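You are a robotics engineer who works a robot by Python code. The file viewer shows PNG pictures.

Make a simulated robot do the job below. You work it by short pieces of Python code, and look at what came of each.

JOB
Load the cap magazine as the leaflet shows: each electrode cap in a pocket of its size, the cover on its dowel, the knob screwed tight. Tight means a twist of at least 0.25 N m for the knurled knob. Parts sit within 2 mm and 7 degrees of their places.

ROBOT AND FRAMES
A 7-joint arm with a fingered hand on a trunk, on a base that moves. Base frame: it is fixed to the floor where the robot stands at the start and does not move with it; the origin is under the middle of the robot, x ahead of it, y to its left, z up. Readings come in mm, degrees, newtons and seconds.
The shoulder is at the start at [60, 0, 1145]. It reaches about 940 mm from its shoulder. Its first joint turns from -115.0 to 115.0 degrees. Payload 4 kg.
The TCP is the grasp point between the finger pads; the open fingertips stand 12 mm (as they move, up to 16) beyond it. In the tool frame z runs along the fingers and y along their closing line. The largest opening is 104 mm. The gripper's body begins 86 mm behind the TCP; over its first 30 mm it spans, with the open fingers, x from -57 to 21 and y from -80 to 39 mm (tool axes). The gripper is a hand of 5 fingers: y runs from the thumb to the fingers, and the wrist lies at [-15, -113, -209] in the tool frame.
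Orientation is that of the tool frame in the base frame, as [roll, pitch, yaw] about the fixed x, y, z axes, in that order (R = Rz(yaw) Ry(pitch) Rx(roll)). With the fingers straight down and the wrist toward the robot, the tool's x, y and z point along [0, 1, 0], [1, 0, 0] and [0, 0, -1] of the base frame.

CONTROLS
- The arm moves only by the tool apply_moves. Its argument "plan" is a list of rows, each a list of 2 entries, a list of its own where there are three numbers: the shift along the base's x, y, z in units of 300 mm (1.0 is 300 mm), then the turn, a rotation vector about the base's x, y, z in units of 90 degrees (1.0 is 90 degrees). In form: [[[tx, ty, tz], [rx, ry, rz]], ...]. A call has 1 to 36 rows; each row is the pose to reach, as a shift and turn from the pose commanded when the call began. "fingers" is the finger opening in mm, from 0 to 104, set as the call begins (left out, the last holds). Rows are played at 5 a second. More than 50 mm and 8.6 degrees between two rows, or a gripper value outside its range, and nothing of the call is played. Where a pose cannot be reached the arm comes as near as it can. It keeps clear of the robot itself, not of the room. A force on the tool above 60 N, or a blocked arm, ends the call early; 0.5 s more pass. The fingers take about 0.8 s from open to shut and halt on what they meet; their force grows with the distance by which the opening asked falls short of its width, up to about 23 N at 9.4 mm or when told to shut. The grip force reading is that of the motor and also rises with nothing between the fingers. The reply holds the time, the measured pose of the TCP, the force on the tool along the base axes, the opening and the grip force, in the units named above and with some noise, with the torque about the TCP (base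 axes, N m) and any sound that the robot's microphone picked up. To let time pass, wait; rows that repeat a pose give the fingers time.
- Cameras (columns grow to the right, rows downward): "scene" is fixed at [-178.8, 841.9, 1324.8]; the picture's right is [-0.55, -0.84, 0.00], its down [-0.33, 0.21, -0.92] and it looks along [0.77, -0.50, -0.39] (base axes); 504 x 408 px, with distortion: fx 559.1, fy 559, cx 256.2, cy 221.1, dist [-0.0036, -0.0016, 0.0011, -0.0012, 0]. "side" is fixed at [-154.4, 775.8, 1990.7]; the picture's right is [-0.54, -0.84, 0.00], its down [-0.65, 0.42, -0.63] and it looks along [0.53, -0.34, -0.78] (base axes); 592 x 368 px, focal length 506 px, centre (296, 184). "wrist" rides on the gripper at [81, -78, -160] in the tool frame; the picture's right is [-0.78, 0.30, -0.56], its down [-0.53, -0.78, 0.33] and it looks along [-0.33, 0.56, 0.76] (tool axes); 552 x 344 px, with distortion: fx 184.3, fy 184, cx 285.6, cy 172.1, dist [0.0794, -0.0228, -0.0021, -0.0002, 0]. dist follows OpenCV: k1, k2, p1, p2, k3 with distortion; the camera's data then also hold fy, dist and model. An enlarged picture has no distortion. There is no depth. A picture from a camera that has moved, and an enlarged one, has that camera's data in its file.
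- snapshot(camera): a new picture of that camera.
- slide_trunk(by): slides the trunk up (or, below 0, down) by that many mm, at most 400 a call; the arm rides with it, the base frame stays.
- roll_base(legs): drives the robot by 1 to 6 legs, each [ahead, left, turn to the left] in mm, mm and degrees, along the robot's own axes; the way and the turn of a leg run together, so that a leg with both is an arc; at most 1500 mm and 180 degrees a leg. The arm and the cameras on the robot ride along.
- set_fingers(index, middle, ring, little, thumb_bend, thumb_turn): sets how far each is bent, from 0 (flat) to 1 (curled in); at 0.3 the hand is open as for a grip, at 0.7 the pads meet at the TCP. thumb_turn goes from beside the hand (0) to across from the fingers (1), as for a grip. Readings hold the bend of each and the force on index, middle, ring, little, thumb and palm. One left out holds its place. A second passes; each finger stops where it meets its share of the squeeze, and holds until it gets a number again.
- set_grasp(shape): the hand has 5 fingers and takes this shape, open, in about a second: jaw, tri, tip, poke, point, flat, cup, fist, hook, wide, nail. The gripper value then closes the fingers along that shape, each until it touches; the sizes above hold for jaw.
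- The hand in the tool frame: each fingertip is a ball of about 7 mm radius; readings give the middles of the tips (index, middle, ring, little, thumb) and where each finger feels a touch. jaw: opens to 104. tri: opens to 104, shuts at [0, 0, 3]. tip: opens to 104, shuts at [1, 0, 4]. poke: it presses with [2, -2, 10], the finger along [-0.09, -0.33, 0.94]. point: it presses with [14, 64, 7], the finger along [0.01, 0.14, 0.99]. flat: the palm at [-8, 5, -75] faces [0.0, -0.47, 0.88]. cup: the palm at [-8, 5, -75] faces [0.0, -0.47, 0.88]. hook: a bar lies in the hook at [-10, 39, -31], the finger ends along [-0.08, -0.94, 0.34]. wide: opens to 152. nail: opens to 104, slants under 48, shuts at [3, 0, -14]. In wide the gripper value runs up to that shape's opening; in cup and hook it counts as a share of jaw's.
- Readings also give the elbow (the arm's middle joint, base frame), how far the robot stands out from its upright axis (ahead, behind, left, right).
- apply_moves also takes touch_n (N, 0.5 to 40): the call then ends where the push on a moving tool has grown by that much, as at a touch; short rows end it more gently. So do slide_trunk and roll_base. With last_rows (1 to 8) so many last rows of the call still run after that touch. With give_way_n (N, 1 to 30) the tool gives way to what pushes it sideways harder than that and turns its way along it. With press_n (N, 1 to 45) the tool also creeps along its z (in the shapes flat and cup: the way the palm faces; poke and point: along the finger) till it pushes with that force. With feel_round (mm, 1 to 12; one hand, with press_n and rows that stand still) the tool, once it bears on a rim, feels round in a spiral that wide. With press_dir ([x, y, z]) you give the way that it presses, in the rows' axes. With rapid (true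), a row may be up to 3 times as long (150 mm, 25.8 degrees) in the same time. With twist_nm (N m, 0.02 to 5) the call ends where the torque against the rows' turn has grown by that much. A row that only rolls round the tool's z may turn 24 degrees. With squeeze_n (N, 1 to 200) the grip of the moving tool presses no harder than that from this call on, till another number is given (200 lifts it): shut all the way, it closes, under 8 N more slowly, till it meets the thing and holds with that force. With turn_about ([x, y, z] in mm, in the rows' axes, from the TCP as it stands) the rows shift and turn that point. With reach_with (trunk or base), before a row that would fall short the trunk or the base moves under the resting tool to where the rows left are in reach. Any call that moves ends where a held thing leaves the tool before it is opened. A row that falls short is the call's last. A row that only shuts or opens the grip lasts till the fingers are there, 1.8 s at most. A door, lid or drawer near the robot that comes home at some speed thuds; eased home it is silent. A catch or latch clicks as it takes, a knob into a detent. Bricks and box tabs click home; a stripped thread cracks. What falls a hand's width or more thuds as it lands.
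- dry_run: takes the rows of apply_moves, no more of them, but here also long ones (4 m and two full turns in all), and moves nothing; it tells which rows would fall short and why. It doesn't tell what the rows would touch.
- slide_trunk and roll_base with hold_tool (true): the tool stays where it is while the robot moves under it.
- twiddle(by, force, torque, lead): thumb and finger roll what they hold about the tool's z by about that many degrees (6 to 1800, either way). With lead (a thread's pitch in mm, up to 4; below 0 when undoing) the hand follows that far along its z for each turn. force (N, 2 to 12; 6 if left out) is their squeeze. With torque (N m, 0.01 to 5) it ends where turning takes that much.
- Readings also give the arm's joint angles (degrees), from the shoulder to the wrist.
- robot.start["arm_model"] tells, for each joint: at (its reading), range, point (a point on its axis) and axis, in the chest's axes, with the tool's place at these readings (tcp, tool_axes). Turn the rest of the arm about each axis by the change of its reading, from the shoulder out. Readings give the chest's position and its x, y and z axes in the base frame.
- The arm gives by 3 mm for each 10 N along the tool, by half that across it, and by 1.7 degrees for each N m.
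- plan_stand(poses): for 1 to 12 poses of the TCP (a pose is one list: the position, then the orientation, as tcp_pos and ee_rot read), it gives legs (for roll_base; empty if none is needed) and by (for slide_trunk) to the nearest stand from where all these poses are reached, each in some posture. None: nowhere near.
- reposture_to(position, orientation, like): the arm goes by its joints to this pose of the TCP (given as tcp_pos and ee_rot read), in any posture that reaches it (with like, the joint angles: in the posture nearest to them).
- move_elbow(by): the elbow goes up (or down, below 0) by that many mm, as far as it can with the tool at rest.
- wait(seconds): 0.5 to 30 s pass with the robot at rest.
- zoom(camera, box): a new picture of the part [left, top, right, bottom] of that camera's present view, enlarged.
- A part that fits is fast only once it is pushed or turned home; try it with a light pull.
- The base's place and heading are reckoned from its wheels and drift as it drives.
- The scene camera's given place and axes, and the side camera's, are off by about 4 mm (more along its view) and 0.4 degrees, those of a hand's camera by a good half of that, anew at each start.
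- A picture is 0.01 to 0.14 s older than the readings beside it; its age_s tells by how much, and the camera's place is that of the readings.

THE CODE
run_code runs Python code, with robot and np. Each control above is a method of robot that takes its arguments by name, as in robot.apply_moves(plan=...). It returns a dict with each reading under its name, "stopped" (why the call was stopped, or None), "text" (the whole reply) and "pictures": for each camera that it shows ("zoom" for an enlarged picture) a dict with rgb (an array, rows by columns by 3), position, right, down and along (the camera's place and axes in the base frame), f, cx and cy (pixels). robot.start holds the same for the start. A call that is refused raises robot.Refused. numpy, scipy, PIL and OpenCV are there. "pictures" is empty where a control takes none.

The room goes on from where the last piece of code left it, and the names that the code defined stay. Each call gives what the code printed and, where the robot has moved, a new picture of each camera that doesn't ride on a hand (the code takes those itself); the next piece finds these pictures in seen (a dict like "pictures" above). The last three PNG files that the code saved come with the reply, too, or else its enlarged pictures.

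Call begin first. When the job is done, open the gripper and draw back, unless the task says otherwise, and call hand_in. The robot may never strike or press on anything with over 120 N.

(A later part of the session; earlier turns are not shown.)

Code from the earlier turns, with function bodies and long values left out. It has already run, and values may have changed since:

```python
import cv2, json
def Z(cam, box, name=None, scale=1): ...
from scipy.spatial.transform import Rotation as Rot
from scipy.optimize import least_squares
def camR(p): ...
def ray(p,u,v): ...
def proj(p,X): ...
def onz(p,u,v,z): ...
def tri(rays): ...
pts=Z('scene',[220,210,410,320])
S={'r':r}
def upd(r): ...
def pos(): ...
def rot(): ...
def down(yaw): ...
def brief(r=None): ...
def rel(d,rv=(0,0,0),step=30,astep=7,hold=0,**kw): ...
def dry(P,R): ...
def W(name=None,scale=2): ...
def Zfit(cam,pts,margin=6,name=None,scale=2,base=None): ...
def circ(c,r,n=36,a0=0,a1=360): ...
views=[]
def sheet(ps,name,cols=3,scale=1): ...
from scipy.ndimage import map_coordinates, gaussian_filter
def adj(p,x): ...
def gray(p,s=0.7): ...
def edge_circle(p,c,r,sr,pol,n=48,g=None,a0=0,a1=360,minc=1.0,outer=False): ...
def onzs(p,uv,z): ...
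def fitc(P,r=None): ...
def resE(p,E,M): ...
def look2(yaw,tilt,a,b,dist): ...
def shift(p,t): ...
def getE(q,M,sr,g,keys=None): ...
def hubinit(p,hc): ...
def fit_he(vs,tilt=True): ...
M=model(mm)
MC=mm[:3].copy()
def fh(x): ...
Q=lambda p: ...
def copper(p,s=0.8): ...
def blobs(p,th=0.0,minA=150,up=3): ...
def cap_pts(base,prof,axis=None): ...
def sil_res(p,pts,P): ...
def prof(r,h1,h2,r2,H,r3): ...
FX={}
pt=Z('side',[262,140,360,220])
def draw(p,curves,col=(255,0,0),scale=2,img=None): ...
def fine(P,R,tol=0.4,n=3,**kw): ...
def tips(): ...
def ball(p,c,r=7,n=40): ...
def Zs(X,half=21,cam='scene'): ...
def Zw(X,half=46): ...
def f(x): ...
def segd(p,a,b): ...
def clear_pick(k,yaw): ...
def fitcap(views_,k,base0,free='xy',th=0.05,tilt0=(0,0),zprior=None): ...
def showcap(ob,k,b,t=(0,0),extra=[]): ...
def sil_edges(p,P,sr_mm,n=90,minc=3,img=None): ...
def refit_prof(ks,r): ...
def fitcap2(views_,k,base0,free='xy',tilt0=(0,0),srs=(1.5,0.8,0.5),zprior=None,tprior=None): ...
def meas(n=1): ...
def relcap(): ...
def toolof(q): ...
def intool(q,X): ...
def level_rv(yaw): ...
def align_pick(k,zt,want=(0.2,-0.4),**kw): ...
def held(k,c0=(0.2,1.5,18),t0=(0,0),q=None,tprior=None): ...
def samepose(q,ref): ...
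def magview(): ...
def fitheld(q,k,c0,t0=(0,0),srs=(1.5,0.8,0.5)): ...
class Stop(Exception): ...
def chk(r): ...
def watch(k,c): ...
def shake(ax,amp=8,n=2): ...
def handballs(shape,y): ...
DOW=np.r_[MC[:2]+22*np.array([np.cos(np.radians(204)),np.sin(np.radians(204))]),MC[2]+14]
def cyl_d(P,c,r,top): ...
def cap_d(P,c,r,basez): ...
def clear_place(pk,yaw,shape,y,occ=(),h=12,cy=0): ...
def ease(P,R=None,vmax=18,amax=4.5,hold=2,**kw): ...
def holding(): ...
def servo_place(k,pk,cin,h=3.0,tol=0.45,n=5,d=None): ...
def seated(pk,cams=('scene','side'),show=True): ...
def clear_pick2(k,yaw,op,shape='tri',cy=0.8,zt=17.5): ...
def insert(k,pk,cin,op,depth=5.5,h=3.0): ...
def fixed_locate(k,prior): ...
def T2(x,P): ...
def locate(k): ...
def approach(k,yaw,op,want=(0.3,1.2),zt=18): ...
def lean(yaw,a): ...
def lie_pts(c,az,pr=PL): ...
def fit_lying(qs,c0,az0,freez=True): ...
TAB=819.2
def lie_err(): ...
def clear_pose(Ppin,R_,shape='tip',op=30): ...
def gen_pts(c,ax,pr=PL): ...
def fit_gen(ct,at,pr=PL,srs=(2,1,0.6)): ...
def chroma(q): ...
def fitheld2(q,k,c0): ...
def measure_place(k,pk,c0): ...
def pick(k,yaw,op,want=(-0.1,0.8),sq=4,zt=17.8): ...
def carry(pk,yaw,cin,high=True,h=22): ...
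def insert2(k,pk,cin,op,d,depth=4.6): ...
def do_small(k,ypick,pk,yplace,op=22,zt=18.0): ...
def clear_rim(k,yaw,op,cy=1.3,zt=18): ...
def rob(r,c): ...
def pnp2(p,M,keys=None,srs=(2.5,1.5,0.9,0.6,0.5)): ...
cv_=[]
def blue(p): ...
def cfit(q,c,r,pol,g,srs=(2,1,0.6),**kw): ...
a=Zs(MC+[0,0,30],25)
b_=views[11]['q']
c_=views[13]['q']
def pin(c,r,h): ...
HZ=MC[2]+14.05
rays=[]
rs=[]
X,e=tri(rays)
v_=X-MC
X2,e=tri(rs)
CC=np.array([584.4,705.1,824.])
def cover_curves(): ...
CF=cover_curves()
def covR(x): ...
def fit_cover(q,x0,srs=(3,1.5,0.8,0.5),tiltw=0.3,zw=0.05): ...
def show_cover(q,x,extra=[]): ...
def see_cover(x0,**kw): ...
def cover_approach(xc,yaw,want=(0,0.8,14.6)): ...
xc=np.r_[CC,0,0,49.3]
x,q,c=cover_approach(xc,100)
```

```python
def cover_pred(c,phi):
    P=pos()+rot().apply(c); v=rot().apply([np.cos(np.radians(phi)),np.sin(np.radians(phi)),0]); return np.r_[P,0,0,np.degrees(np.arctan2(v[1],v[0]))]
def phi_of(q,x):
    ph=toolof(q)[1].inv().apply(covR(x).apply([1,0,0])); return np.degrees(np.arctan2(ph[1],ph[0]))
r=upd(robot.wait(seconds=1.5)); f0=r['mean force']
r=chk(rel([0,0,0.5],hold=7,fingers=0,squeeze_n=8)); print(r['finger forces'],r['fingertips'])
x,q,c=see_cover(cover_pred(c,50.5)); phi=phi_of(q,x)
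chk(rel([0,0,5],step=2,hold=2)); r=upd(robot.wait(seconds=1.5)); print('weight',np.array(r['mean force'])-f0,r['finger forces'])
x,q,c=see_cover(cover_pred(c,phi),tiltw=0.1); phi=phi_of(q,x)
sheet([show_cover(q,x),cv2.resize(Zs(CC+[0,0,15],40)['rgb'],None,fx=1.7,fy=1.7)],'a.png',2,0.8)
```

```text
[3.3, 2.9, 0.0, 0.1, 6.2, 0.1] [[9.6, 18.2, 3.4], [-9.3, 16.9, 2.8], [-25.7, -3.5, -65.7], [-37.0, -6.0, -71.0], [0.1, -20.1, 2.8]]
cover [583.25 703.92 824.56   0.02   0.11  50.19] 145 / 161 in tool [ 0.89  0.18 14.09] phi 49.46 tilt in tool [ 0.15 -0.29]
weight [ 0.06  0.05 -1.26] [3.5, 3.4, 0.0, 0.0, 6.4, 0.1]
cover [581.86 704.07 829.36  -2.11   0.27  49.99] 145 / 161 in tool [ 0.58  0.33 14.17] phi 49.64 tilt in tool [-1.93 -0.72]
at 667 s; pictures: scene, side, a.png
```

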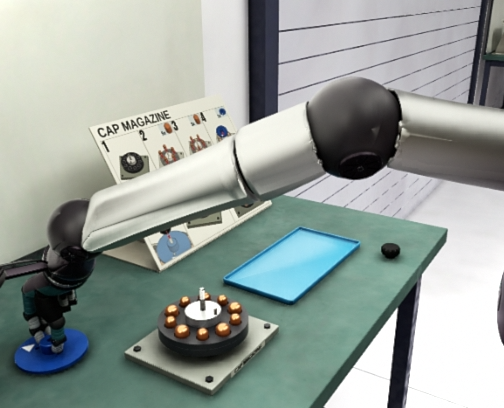

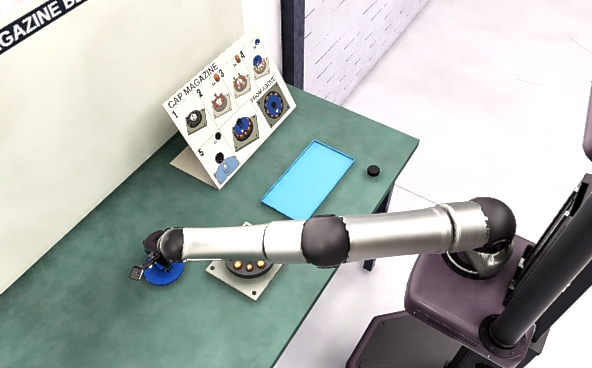

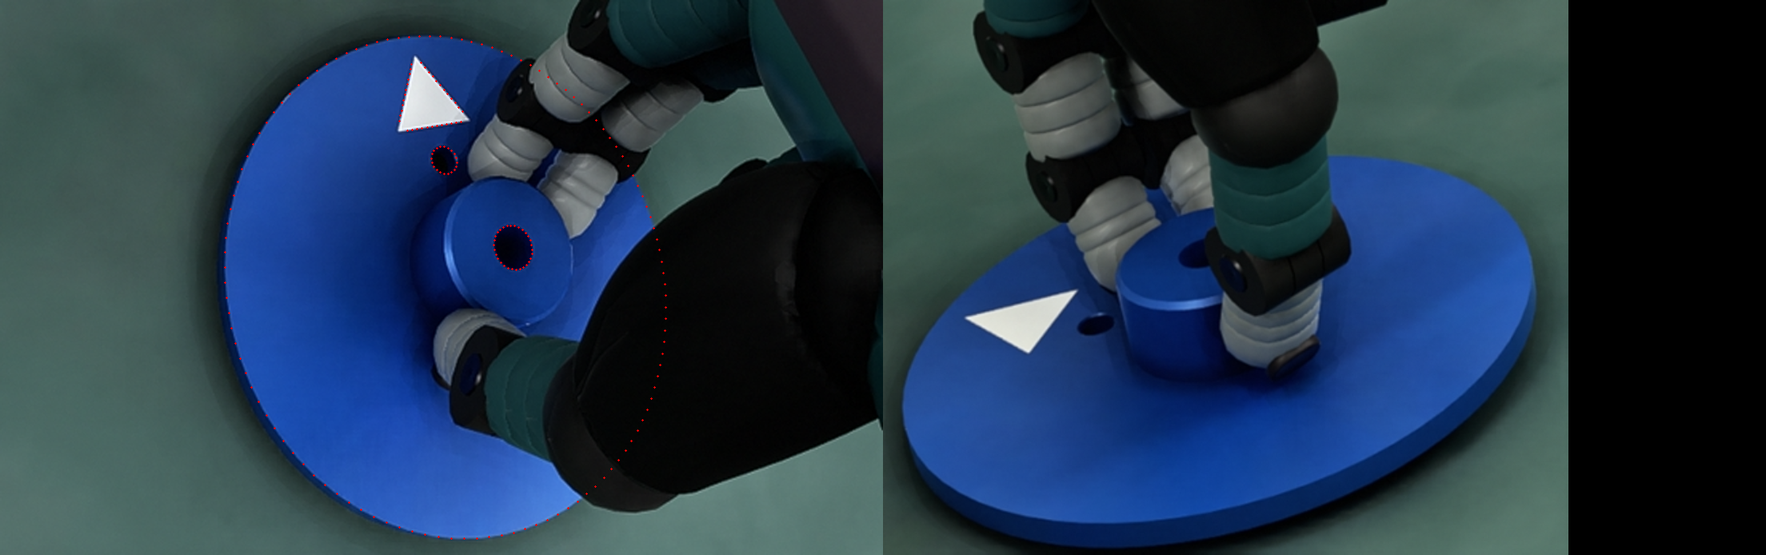

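```python
ease(np.r_[572,705,846],down(180),vmax=15,amax=4.5); holding(); print(S['r']['joint angles'])
x,q,c=see_cover(cover_pred(c,phi),tiltw=0.1); phi=phi_of(q,x)
r=rel([0,0,824.2-x[2]-1.5],step=1,hold=2,touch_n=2.5); brief()
r=rel([0,0,0],hold=4,fingers=40); brief()
chk(rel([0,0,35],step=6,hold=1))
xc=np.r_[x[:2],824,0,0,x[5]]; x,q,c=see_cover(xc); xc=np.r_[x[:2],824,0,0,x[5]]
x,q,c=cover_approach(xc,110,want=(0,0.5,14.6)); phi=phi_of(q,x)
r=chk(rel([0,0,0],hold=7,fingers=0,squeeze_n=9)); print(r['finger forces'],r['fingertips'])
x,q,c=see_cover(cover_pred(c,phi)); phi=phi_of(q,x)
chk(rel([0,0,6],step=2,hold=2)); r=upd(robot.wait(seconds=1.0)); print(r['finger forces'])
x,q,c=see_cover(cover_pred(c,phi),tiltw=0.1); phi=phi_of(q,x)
sheet([show_cover(q,x),cv2.resize(Zs(x[:3]+[0,0,15],40)['rgb'],None,fx=1.7,fy=1.7)],'a.png',2,0.8)
```

```text
[-11.6, 78.9, 29.2, 39.4, 1.5, 39.9, -56.0]
cover [570.73 704.48 832.12  -0.77  -0.7  132.05] 143 / 159 in tool [ 1.04  0.46 14.99] phi 48.07 tilt in tool [-0.71 -0.7 ]
STOP stopped in row 12: the force on the tool changed by as much as was asked; the commanded pose now lies on the row's line, as far along as the tool got
t 676.4 pos [571.9, 705.2, 838.8] rot [180.0, -0.1, -179.9] F [1.3, -0.1, -0.4] T [0.03, 0.0, -0.01] w 23.2 gf 7.7 ff [5.1, 2.8, 0.1, 0.0, 6.7, 0.0] stop stopped in row 12: the force on the tool changed by as much as was asked; the commanded pose now lies on the row's line, as far along as the tool got
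t 678.2 pos [572.3, 705.1, 838.6] rot [180.0, 0.0, -179.9] F [0.2, -1.6, 0.8] T [0.0, 0.0, 0.0] w 39.8 gf 0.1 ff [0.0, 0.0, 0.0, 0.1, 0.0, 0.0] stop None
cover [571.32 703.77 823.14  -0.26   0.12 131.21] 168 / 190 in tool [ 1.89  0.04 49.25] phi 48.9 tilt in tool [ 0.04 -0.1 ]
cover [570.48 704.31 824.27   0.17   0.11 131.46] 169 / 194 in tool [ 0.99 -0.04 59.8 ] phi -21.38 tilt in tool [0.14 0.01]
move [ -0.94   0.71 -27.8 ]
cover [569.34 702.66 826.08   0.03   0.18 131.54] 145 / 171 in tool [-1.04  0.39 31.89] phi -21.39 tilt in tool [ 0.28 -0.64]
move [  0.41  -1.02 -16.49]
cover [570.31 703.73 825.59   0.03   0.2  131.45] 136 / 164 in tool [-0.66  0.28 15.43] phi -21.37 tilt in tool [ 0.29 -0.63]
move [ 0.03 -0.69 -0.83]
cover [570.74 702.23 825.28  -0.06   0.14 131.47] 136 / 165 in tool [ 0.25  0.33 14.32] phi -21.38 tilt in tool [ 0.27 -0.64]
move [-0.25  0.18  0.28]
cover [570.74 702.23 825.27  -0.06   0.14 131.47] 137 / 165 in tool [ 0.25  0.33 14.32] phi -21.38 tilt in tool [ 0.27 -0.64]
[4.7, 2.9, 0.0, 0.1, 8.6, 0.0] [[8.5, 16.6, 4.1], [-8.7, 15.9, 4.5], [-25.1, -4.1, -66.4], [-37.2, -5.8, -70.6], [0.1, -21.2, 3.8]]
cover [569.67 701.8  825.33  -0.05   0.14 130.46] 138 / 165 in tool [ 0.24 -0.81 14.29] phi -20.36 tilt in tool [ 0.27 -0.66]
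[6.1, 4.2, 0.0, 0.0, 8.9, 0.0]
cover [567.1  702.66 831.29  -0.04   0.95 131.09] 135 / 164 in tool [-0.04 -1.2  14.28] phi -20.94 tilt in tool [ 0.47 -1.34]
at 695 s; pictures: scene, side, a.png
```

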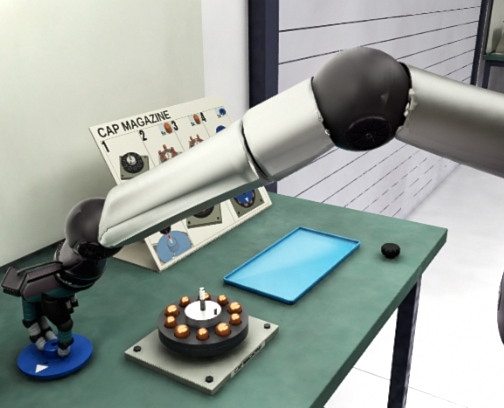

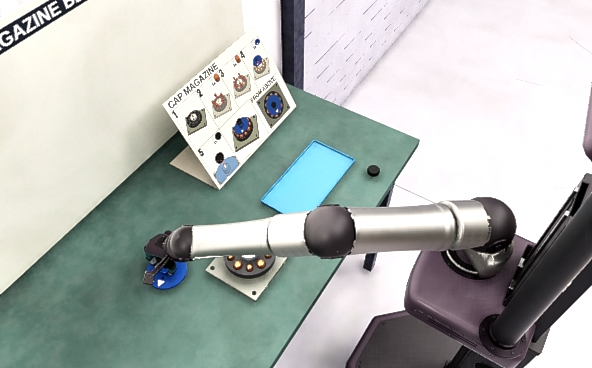

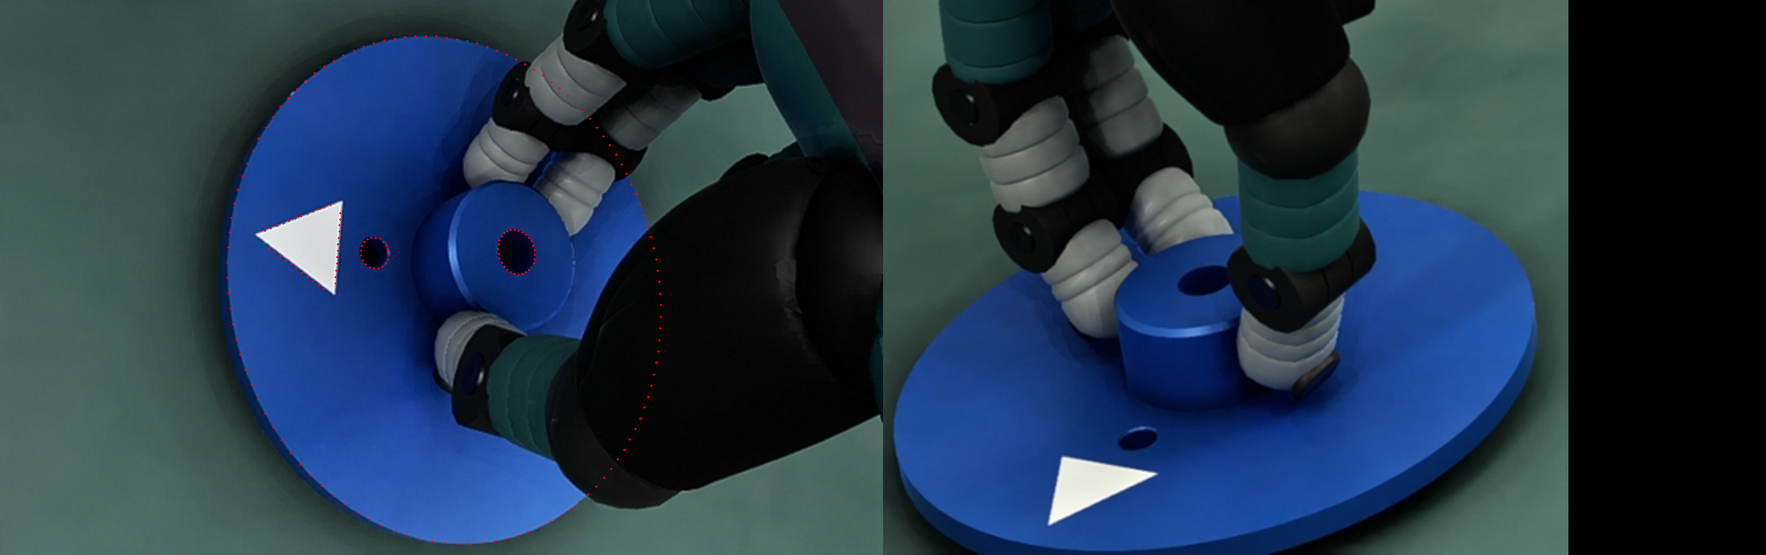

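```python
def cover_vs_mag(c,phi):
    bb=Q(W()); xp=cover_pred(c,phi)
    pm=Q(Zfit('wrist',np.r_[circ(MC,70),circ(xp[:3],54)],base=bb,margin=2))
    A=np.asarray(pm['rgb'],float); bm=cv2.dilate(((A[...,2]-A[...,0])>35).astype(np.uint8),np.ones((7,7),np.uint8))
    g=gray(pm); x=np.zeros(6); cm=cv2.dilate((copper(pm)>0.1).astype(np.uint8),np.ones((7,7),np.uint8))|bm
    for sr in (2.5,1.5,0.9,0.6,0.5):
        E=getE(adj(pm,x),M,sr,g,['disc'] if sr>2 else None)
        E={k_:e[cm[e[:,1].round().astype(int),e[:,0].round().astype(int)]==0] for k_,e in E.items() if len(e)}
        cc=max(0.08,sr/5); x=least_squares(lambda x_:np.r_[rob(resE(adj(pm,x_),E,M),cc),x_[:3]*0.1,x_[3:]*(10 if sr>1 else 3)],x).x
    fun=resE(adj(pm,x),E,M); qm=adj(pm,x); P,R_=toolof(qm); v=R_.apply([np.cos(np.radians(phi)),np.sin(np.radians(phi)),0])
    xc,n,N,O=fit_cover(qm,np.r_[P+R_.apply(c),0,0,np.degrees(np.arctan2(v[1],v[0]))],tiltw=0.1)
    bot=xc[:3]+covR(xc).apply([0,0,-4.7]); d=np.r_[MC[:2]-bot[:2],bot[2]]; dy=(204-xc[5]+180)%360-180
    c2=intool(qm,xc[:3]); ph2=phi_of(qm,xc)
    print('pnp',x,(abs(fun)<0.15).sum(),'/',len(fun),'| cover',n,'in tool',c2,round(ph2,2),'tilt',xc[3:5],'| need xy',d[:2],'yaw',round(dy,2),'bottom z',round(bot[2],2),'F',S['r']['contact_force'])
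    im=show_cover(qm,xc,[circ(*M[k_]) for k_ in M])
    for e in E.values():
        for u_,v_ in e: cv2.circle(im,(int(2*u_+0.5),int(2*v_+0.5)),2,(0,255,0),-1)
    if n<70 or (abs(fun)<0.15).sum()<35 or abs(x[:3]).max()>4.5: sheet([im],'a.png',1); raise Stop('bad fit')
    return d,dy,xc,c2,ph2,im
ease(np.r_[pos()[:2],952],down(120),vmax=14,hold=0); holding()
yp=204+phi
ease(np.r_[MC[:2]-down(yp).apply(c)[:2],952],down(yp),vmax=14,amax=4); upd(robot.wait(seconds=0.5)); holding(); print(S['r']['joint angles'])
d,dy,xc,c,phi,im=cover_vs_mag(c,phi)
sheet([im,cv2.resize(Zs(MC+[0,0,45],50)['rgb'],None,fx=1.7,fy=1.7)],'a.png',2,0.8)
```

```text
[21.6, 47.0, 46.2, 97.1, -0.1, 26.7, -61.5]
pnp [-0.79 -0.12 -0.32  0.   -0.01  0.  ] 47 / 51 | cover 122 in tool [ 0.26 -0.91 14.75] -18.77 tilt [-1.09  0.33] | need xy [-0.43  1.48] yaw 2.12 bottom z 931.87 F [-0.2, 0.1, -2.2]
at 704 s; pictures: scene, side, a.png
```

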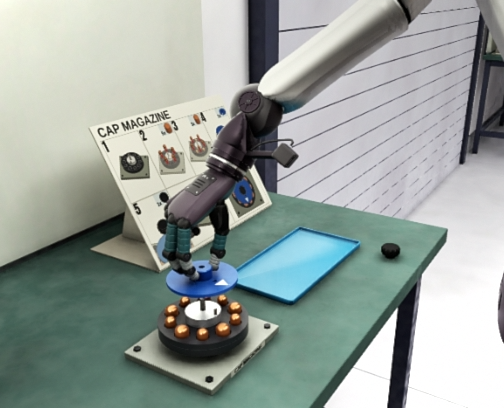

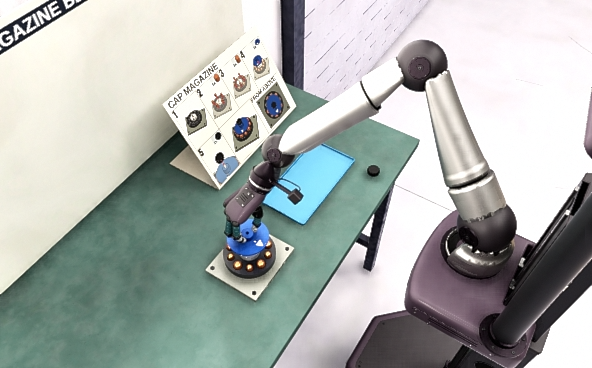

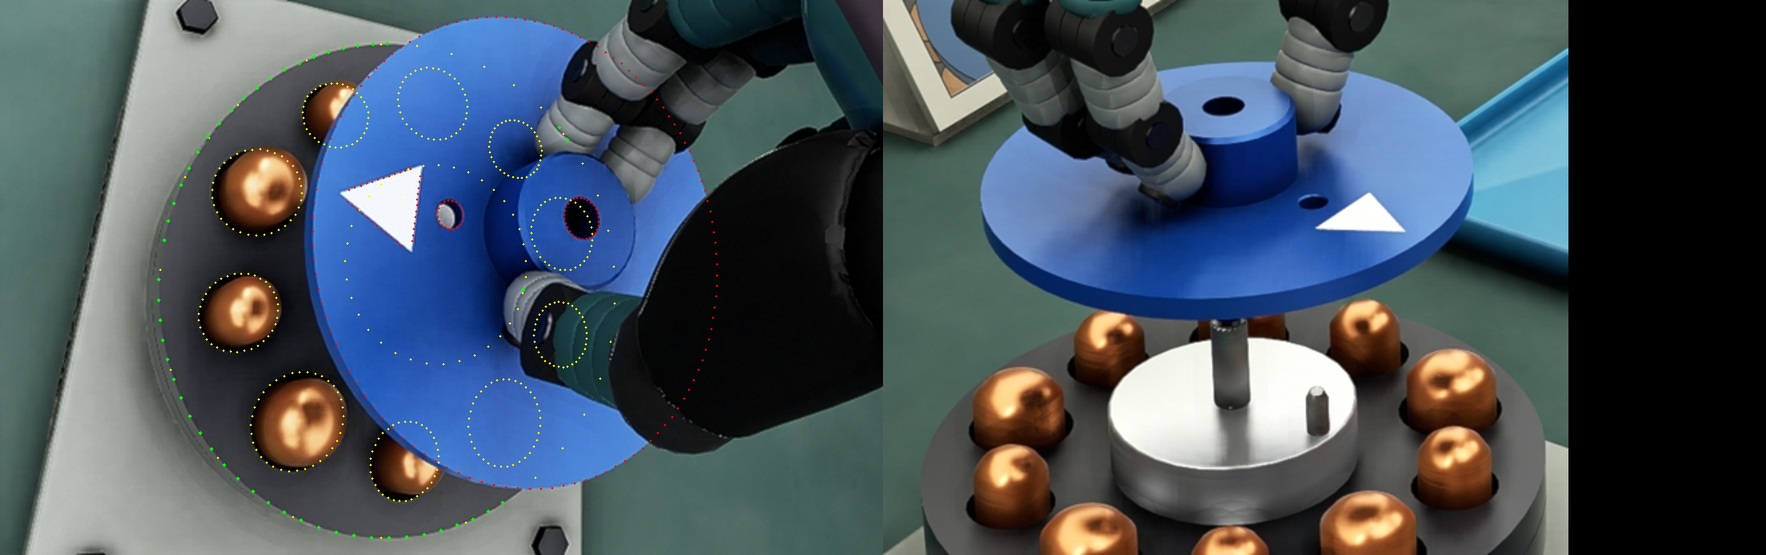

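```python
def cover_scene(xc):
    q=Zs(xc[:3],48); x,n,N,O=fit_cover(q,xc,srs=(2,1.2,0.7),zw=0.3,tiltw=0.3); print('   scene: cover',x,n,N,'diff',x-xc); return show_cover(q,x)
def cov_move(d,dy,xc,dz,g_=1.0,level=True,**kw):
    rv=np.array([-xc[3],-xc[4],dy]) if level else np.array([0,0,dy])
    rv[np.abs(rv)<0.3]=0
    piv=xc[:3]-[0,0,4.7]-pos(); piv[:2]=0; piv[2]=-19
    comp=-(Rot.from_rotvec(rv,degrees=True).apply(piv)-piv)
    return rel(np.r_[d[:2]*g_,dz]+comp,rv,step=3,astep=2,hold=2,**kw)
chk(cov_move(d,dy,xc,922.5-d[2],touch_n=3))
for i in range(4):
    d,dy,xc,c,phi,im=cover_vs_mag(c,phi)
    if np.linalg.norm(d[:2])<0.4 and abs(dy)<1: break
    chk(cov_move(d,dy,xc,min(0,921-d[2]) if d[2]>922 else 0,0.8,touch_n=3))
im2=cover_scene(xc); sheet([im,im2],'a.png',2,0.8)
```

```text
pnp [-0.15  0.05  0.4   0.01  0.01 -0.  ] 48 / 53 | cover 121 in tool [ 0.28 -0.92 14.74] -18.76 tilt [0.12 0.25] | need xy [ 0.16 -0.28] yaw -0.18 bottom z 922.31 F [0.7, 0.7, -2.4]
   scene: cover [ 478.45  504.75  926.82    0.41    0.24 -156.01] 114 162 diff [ 0.73 -0.72 -0.18  0.29 -0.01 -0.19]
at 705 s; pictures: scene, side, a.png
```

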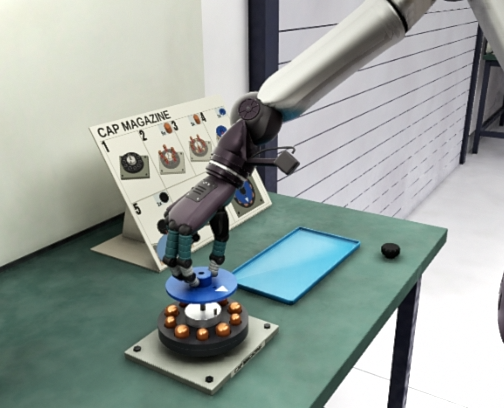

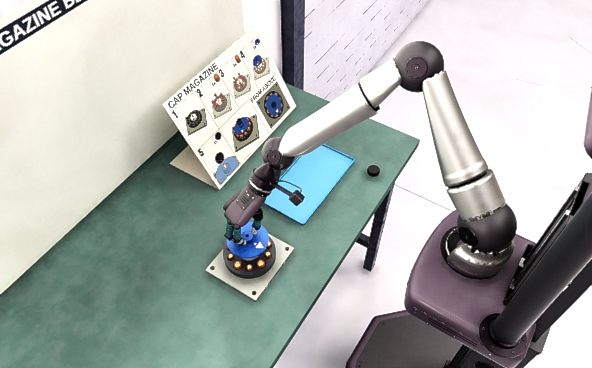

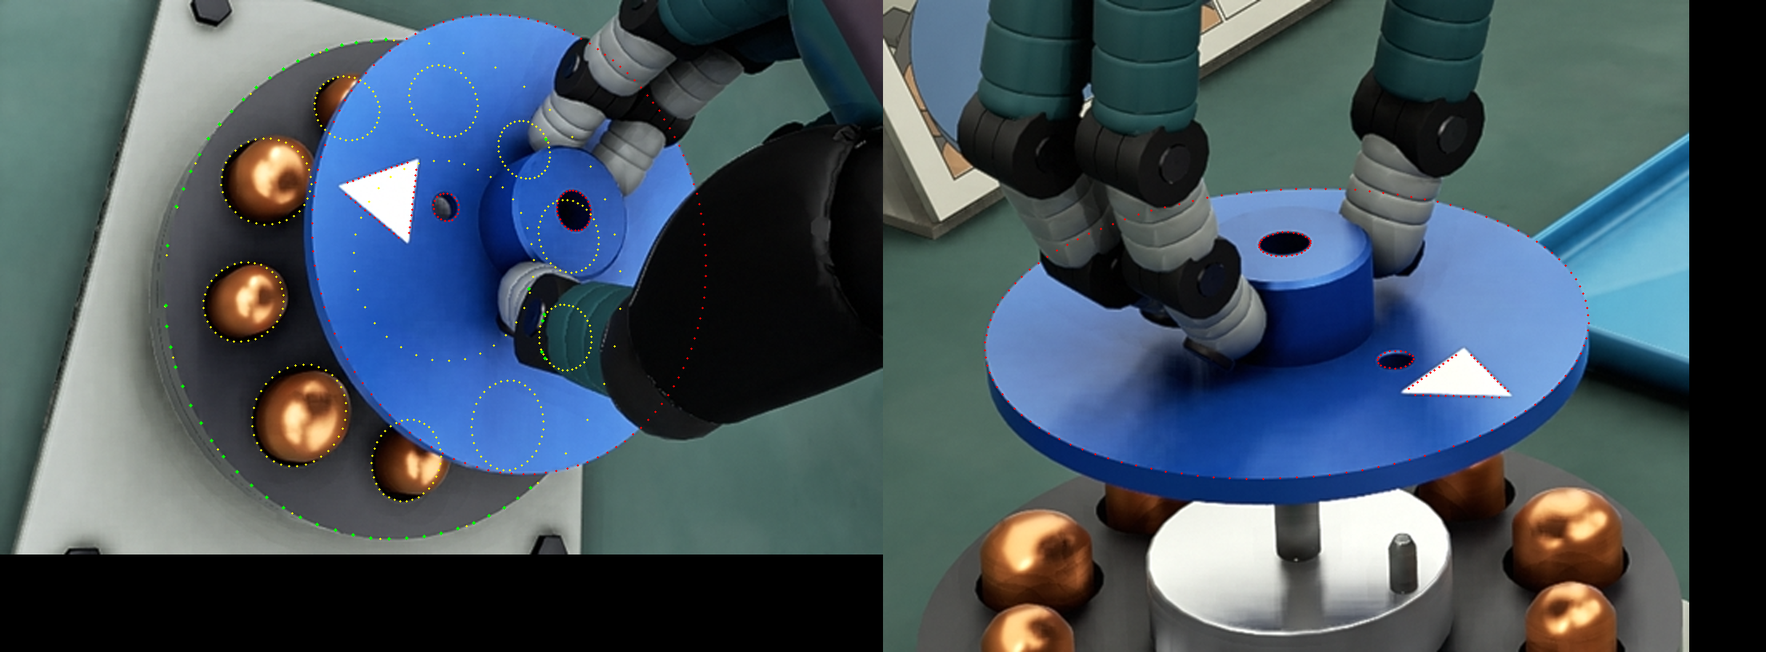

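```python
r=rel([0,0,-12],step=1.2,hold=2,touch_n=3); brief()
d,dy,xc,c,phi,im=cover_vs_mag(c,phi)
if not r['stopped'] and d[2]<913:
    r=rel([d[0]*0.6,d[1]*0.6,894-d[2]],step=2,hold=2,touch_n=3.5); brief()
    d,dy,xc,c,phi,im=cover_vs_mag(c,phi)
im2=cover_scene(xc); sheet([im,im2],'a.png',2,0.8)
```

```text
t 707.6 pos [478.7, 505.7, 931.1] rot [179.1, 0.1, -174.6] F [0.8, -1.0, -1.5] T [0.01, 0.04, -0.02] w 20.2 gf 8.6 ff [5.1, 4.3, 0.1, 0.1, 8.7, 0.0] stop None
pnp [-0.99 -0.   -0.47 -0.    0.   -0.  ] 49 / 51 | cover 122 in tool [ 0.35 -0.74 14.79] -19.14 tilt [-0.21 -0.24] | need xy [-0.1  -0.62] yaw -0.39 bottom z 910.56 F [0.8, -1.0, -1.5]
t 710.1 pos [478.9, 505.5, 914.2] rot [179.1, 0.1, -174.6] F [-0.4, 0.0, -0.6] T [0.0, 0.0, 0.0] w 20.2 gf 9.4 ff [5.1, 4.5, 0.0, 0.0, 8.8, 0.0] stop None
pnp [-0.92  0.47  0.05 -0.   -0.01  0.  ] 52 / 56 | cover 107 in tool [ 0.1  -0.76 14.8 ] -18.63 tilt [-0.09 -1.14] | need xy [0.31 0.04] yaw 0.24 bottom z 894.67 F [-0.4, 0.0, -0.6]
   scene: cover [ 478.37  504.48  899.08    0.09   -1.14 -155.61] 127 169 diff [ 0.91 -0.67 -0.29  0.18  0.01  0.62]
at 710 s; pictures: scene, side, a.png
```

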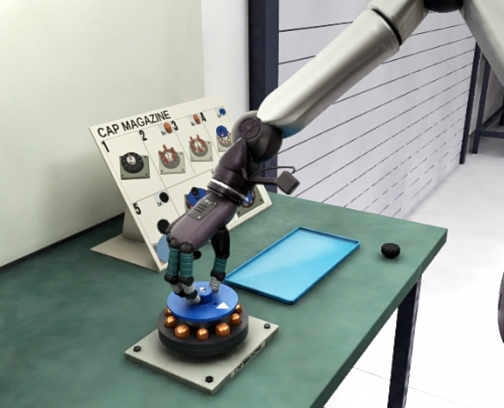

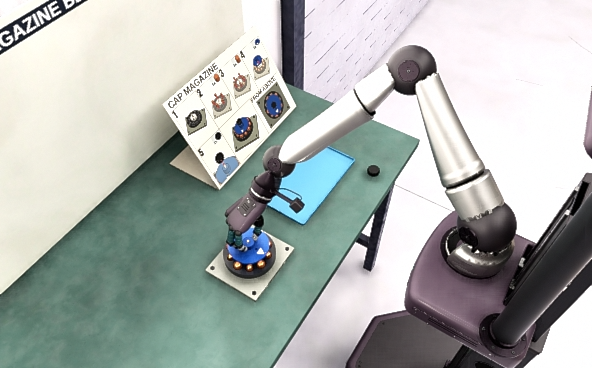

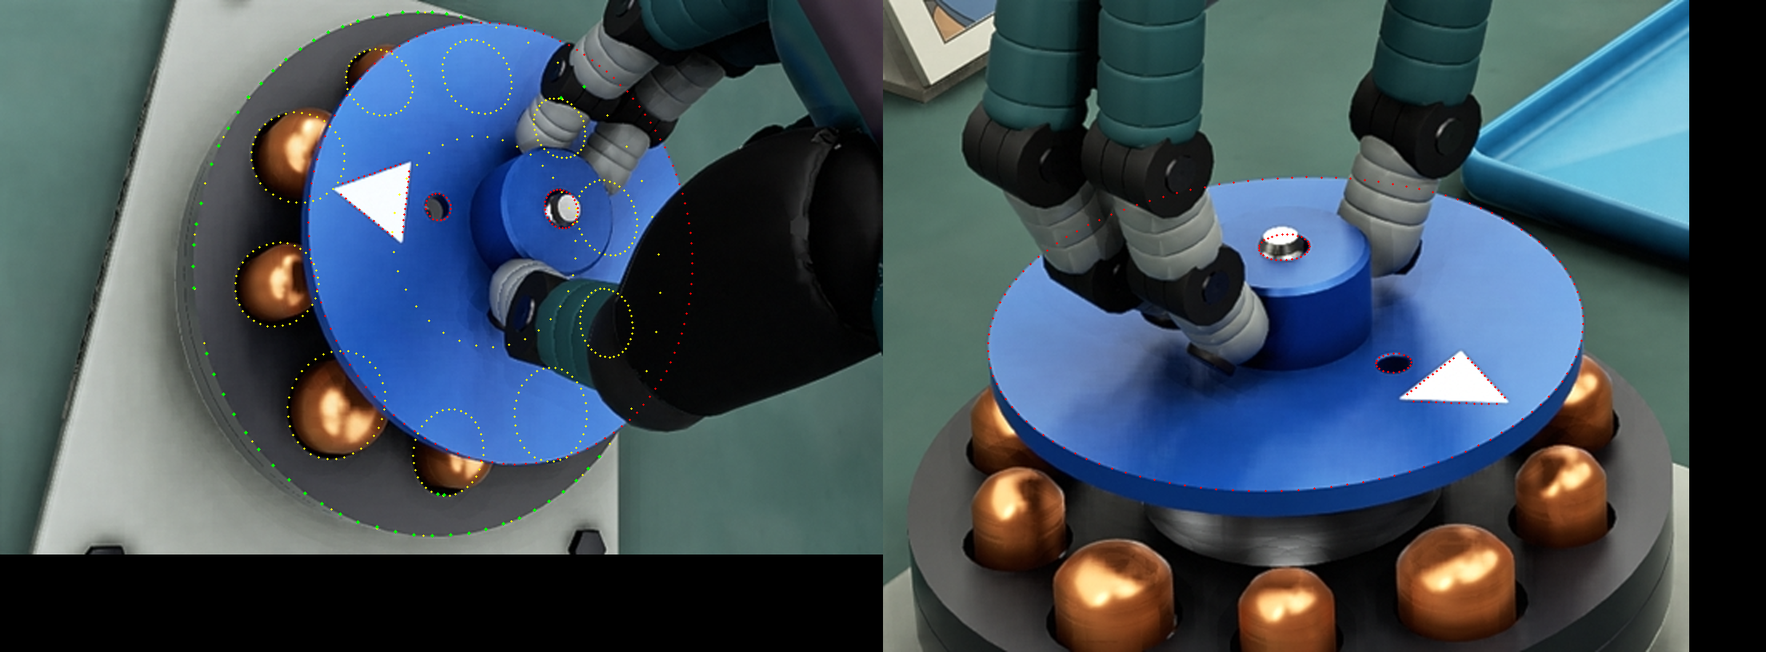

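```python
r=rel([0.2,0,-15.5],step=1.0,hold=2,touch_n=4); brief()
d,dy,xc,c,phi,im=cover_vs_mag(c,phi)
im2=cover_scene(xc); sheet([im,im2],'a.png',2,0.8)
```

```text
STOP stopped in row 17: the force on the tool changed by as much as was asked; the commanded pose now lies on the row's line, as far along as the tool got
t 714.0 pos [478.5, 506.5, 901.3] rot [179.1, 0.0, -174.6] F [-0.3, 0.0, -0.7] T [0.0, 0.04, 0.01] w 20.3 gf 9.3 ff [6.5, 4.7, 0.0, 0.0, 8.8, 0.0] stop stopped in row 17: the force on the tool changed by as much as was asked; the commanded pose now lies on the row's line, as far along as the tool got
pnp [-1.03  0.44  1.19  0.   -0.    0.  ] 63 / 71 | cover 102 in tool [ 0.11 -1.1  14.73] -17.33 tilt [0.03 0.1 ] | need xy [-0.03  0.35] yaw 1.44 bottom z 881.44 F [-0.3, 0.0, -0.7]
   scene: cover [ 478.9   504.15  885.67    0.09    0.07 -157.39] 120 167 diff [ 1.   -0.7  -0.47  0.06 -0.02  0.05]
at 714 s; pictures: scene, side, a.png
```

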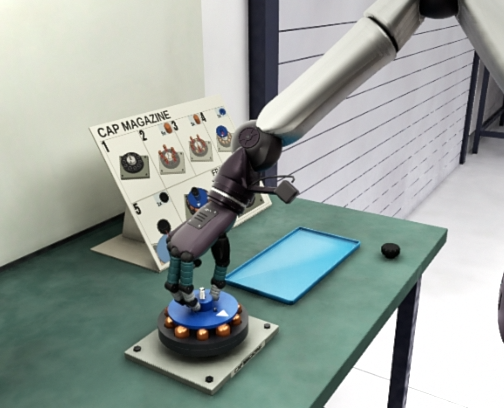

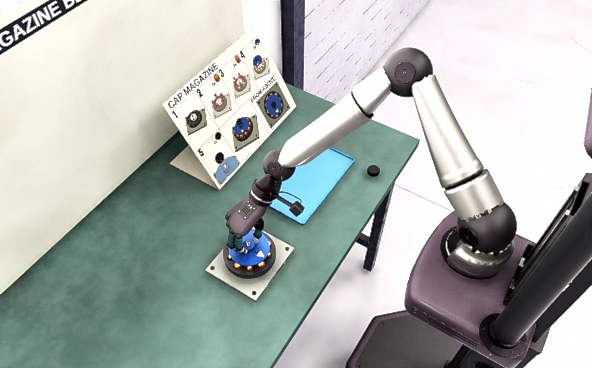

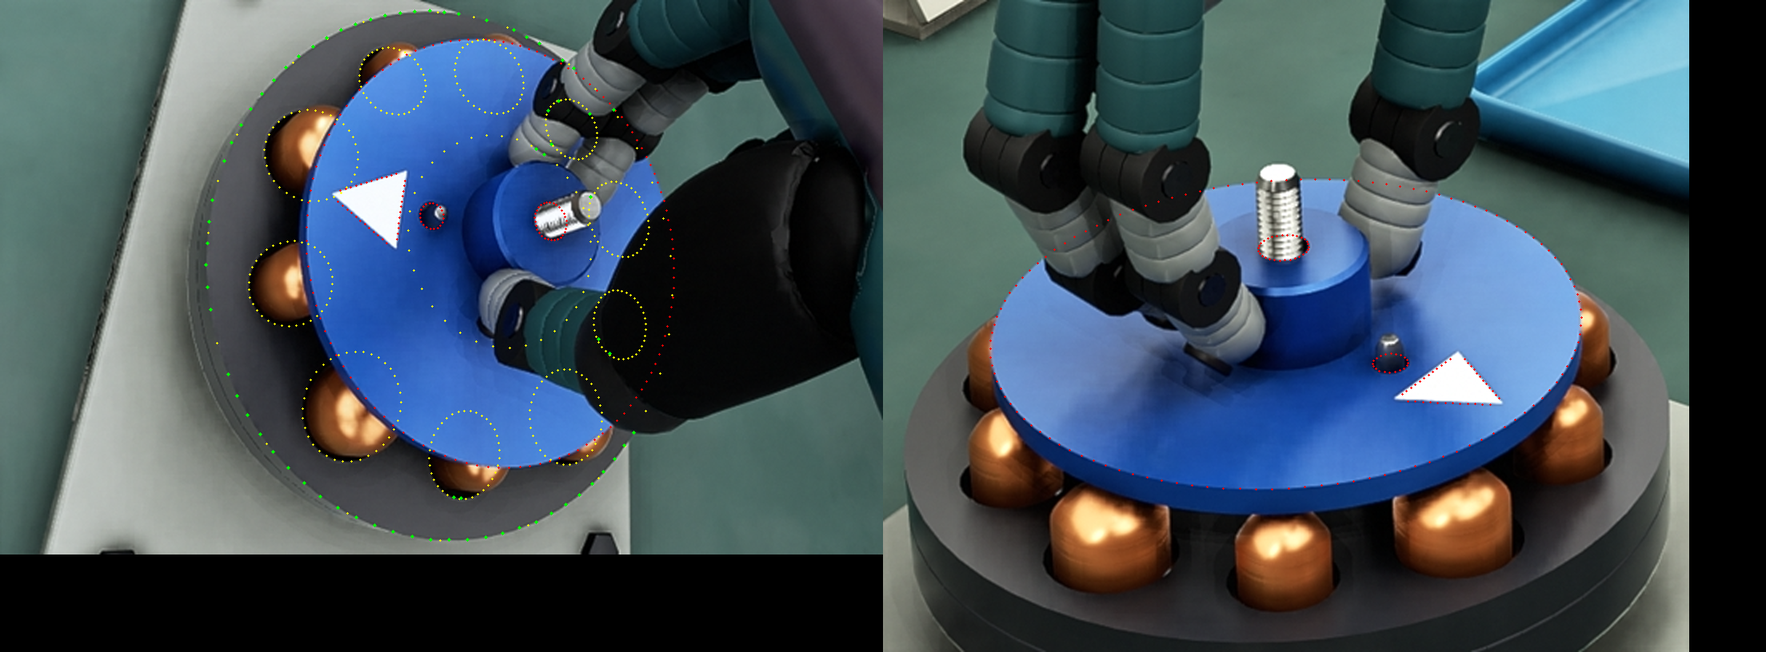

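```python
rel([0,0,-0.6],hold=2,touch_n=5); brief()
r=rel([0,0,0],hold=4,fingers=38); brief()
chk(rel([0,0,60],step=6,hold=2,touch_n=5))
d,dy,xc,c_,phi_,im=cover_vs_mag(intool(Q(W()),np.r_[MC[:2],886]),phi); COV=xc.copy()
a=Zs(MC+[0,0,25],60)
ease([540,330,975],down(130),vmax=35,amax=7,hold=0,fingers=50)
KN,e=tri([ray(adj(pts,FX['scene']) if isinstance(pts,dict) else a,905/2,307/2),ray(adj(pt,FX['side']),0,0)]) if False else (None,None)
qs=Z('scene',[365,228,415,268]); qd=Z('side',[350,157,398,187])
sheet([a,qs,qd],'a.png',3,1.1)
qs=adj(qs,FX['scene']); qd=adj(qd,FX['side'])
```

```text
t 714.7 pos [478.5, 506.5, 901.4] rot [179.1, 0.1, -174.6] F [0.1, 1.1, 0.7] T [0.0, -0.04, 0.03] w 20.3 gf 9.0 ff [6.6, 4.5, 0.1, 0.0, 8.8, 0.1] stop None
t 716.7 pos [479.4, 506.1, 900.6] rot [179.1, 0.1, -174.6] F [0.1, -0.1, 0.2] T [0.02, -0.01, 0.02] w 37.8 gf 0.0 ff [0.0, 0.1, 0.1, 0.0, 0.1, 0.1] stop None
pnp [-0.77  0.02 -0.88  0.03  0.01 -0.  ] 77 / 79 | cover 137 in tool [ 0.29 -2.03 74.5 ] -17.39 tilt [-0.08 -0.03] | need xy [0.08 0.34] yaw 1.27 bottom z 881.49 F [-0.7, -0.7, 0.7]
at 723 s; pictures: scene, side, a.png
```

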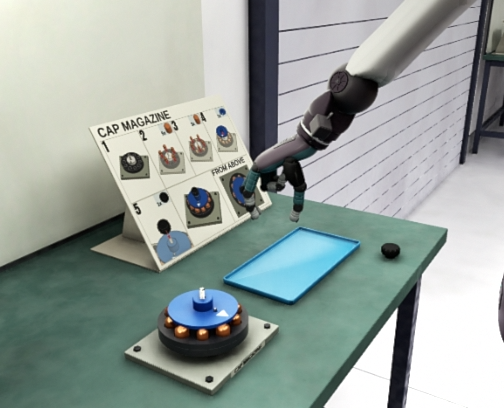

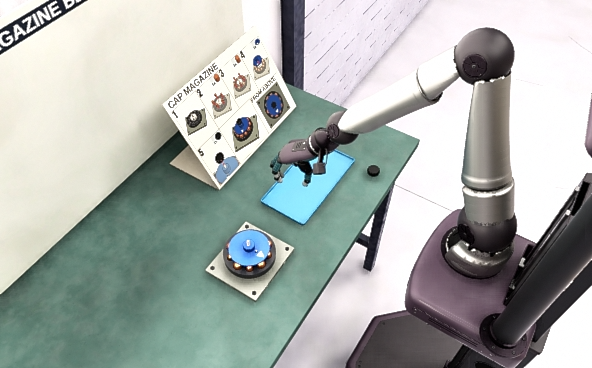

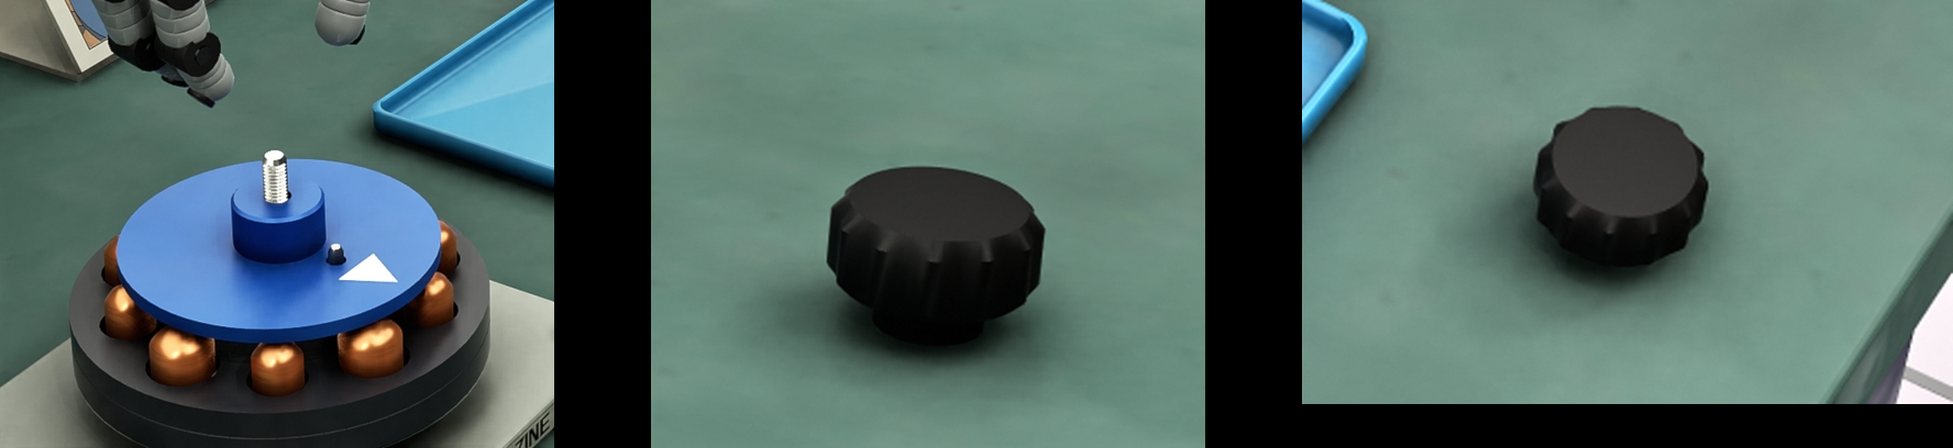

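```python
KN,e=tri([ray(qs,(937-651)/1.1,204/1.1),ray(qd,(1624-1302)/1.1,163/1.1)]); print(KN,e)
kv=[]
for y_,a_,b__,z_ in ((113,70,-40,900),(113,0,0,900)):
    P=KN-down(y_).apply([a_,b__,0]); P[2]=z_
    ease(np.r_[P[:2],930],down(y_),vmax=35,amax=7,hold=0); ease(P,down(y_)); upd(robot.wait(seconds=0.5)); print(S['r']['joint angles'])
    kv.append(Zw(KN-[0,0,8]))
def bright(q,g_=0.55):
    q=dict(q); q['rgb']=(255*(np.asarray(q['rgb'])/255.)**g_).astype(np.uint8); return q
def knob_rings(top): return [circ(top,16.5,48),circ(top-[0,0,3.5],19.5,48),circ(top-[0,0,15],19.5,48),circ(top-[0,0,top[2]-TAB],10,48)]
sheet([draw(bright(q),knob_rings(KN)) for q in kv+[qs]],'a.png',2,0.8)
```

```text
[529.92  47.34 844.01] [np.float64(0.18721841648978546), np.float64(0.1872184164898807)]
[81.9, 48.1, 41.4, 106.1, 2.6, 11.9, -59.3]
[86.9, 43.3, 46.4, 121.6, 3.5, 2.2, -58.7]
at 731 s; pictures: scene, side, a.png
```

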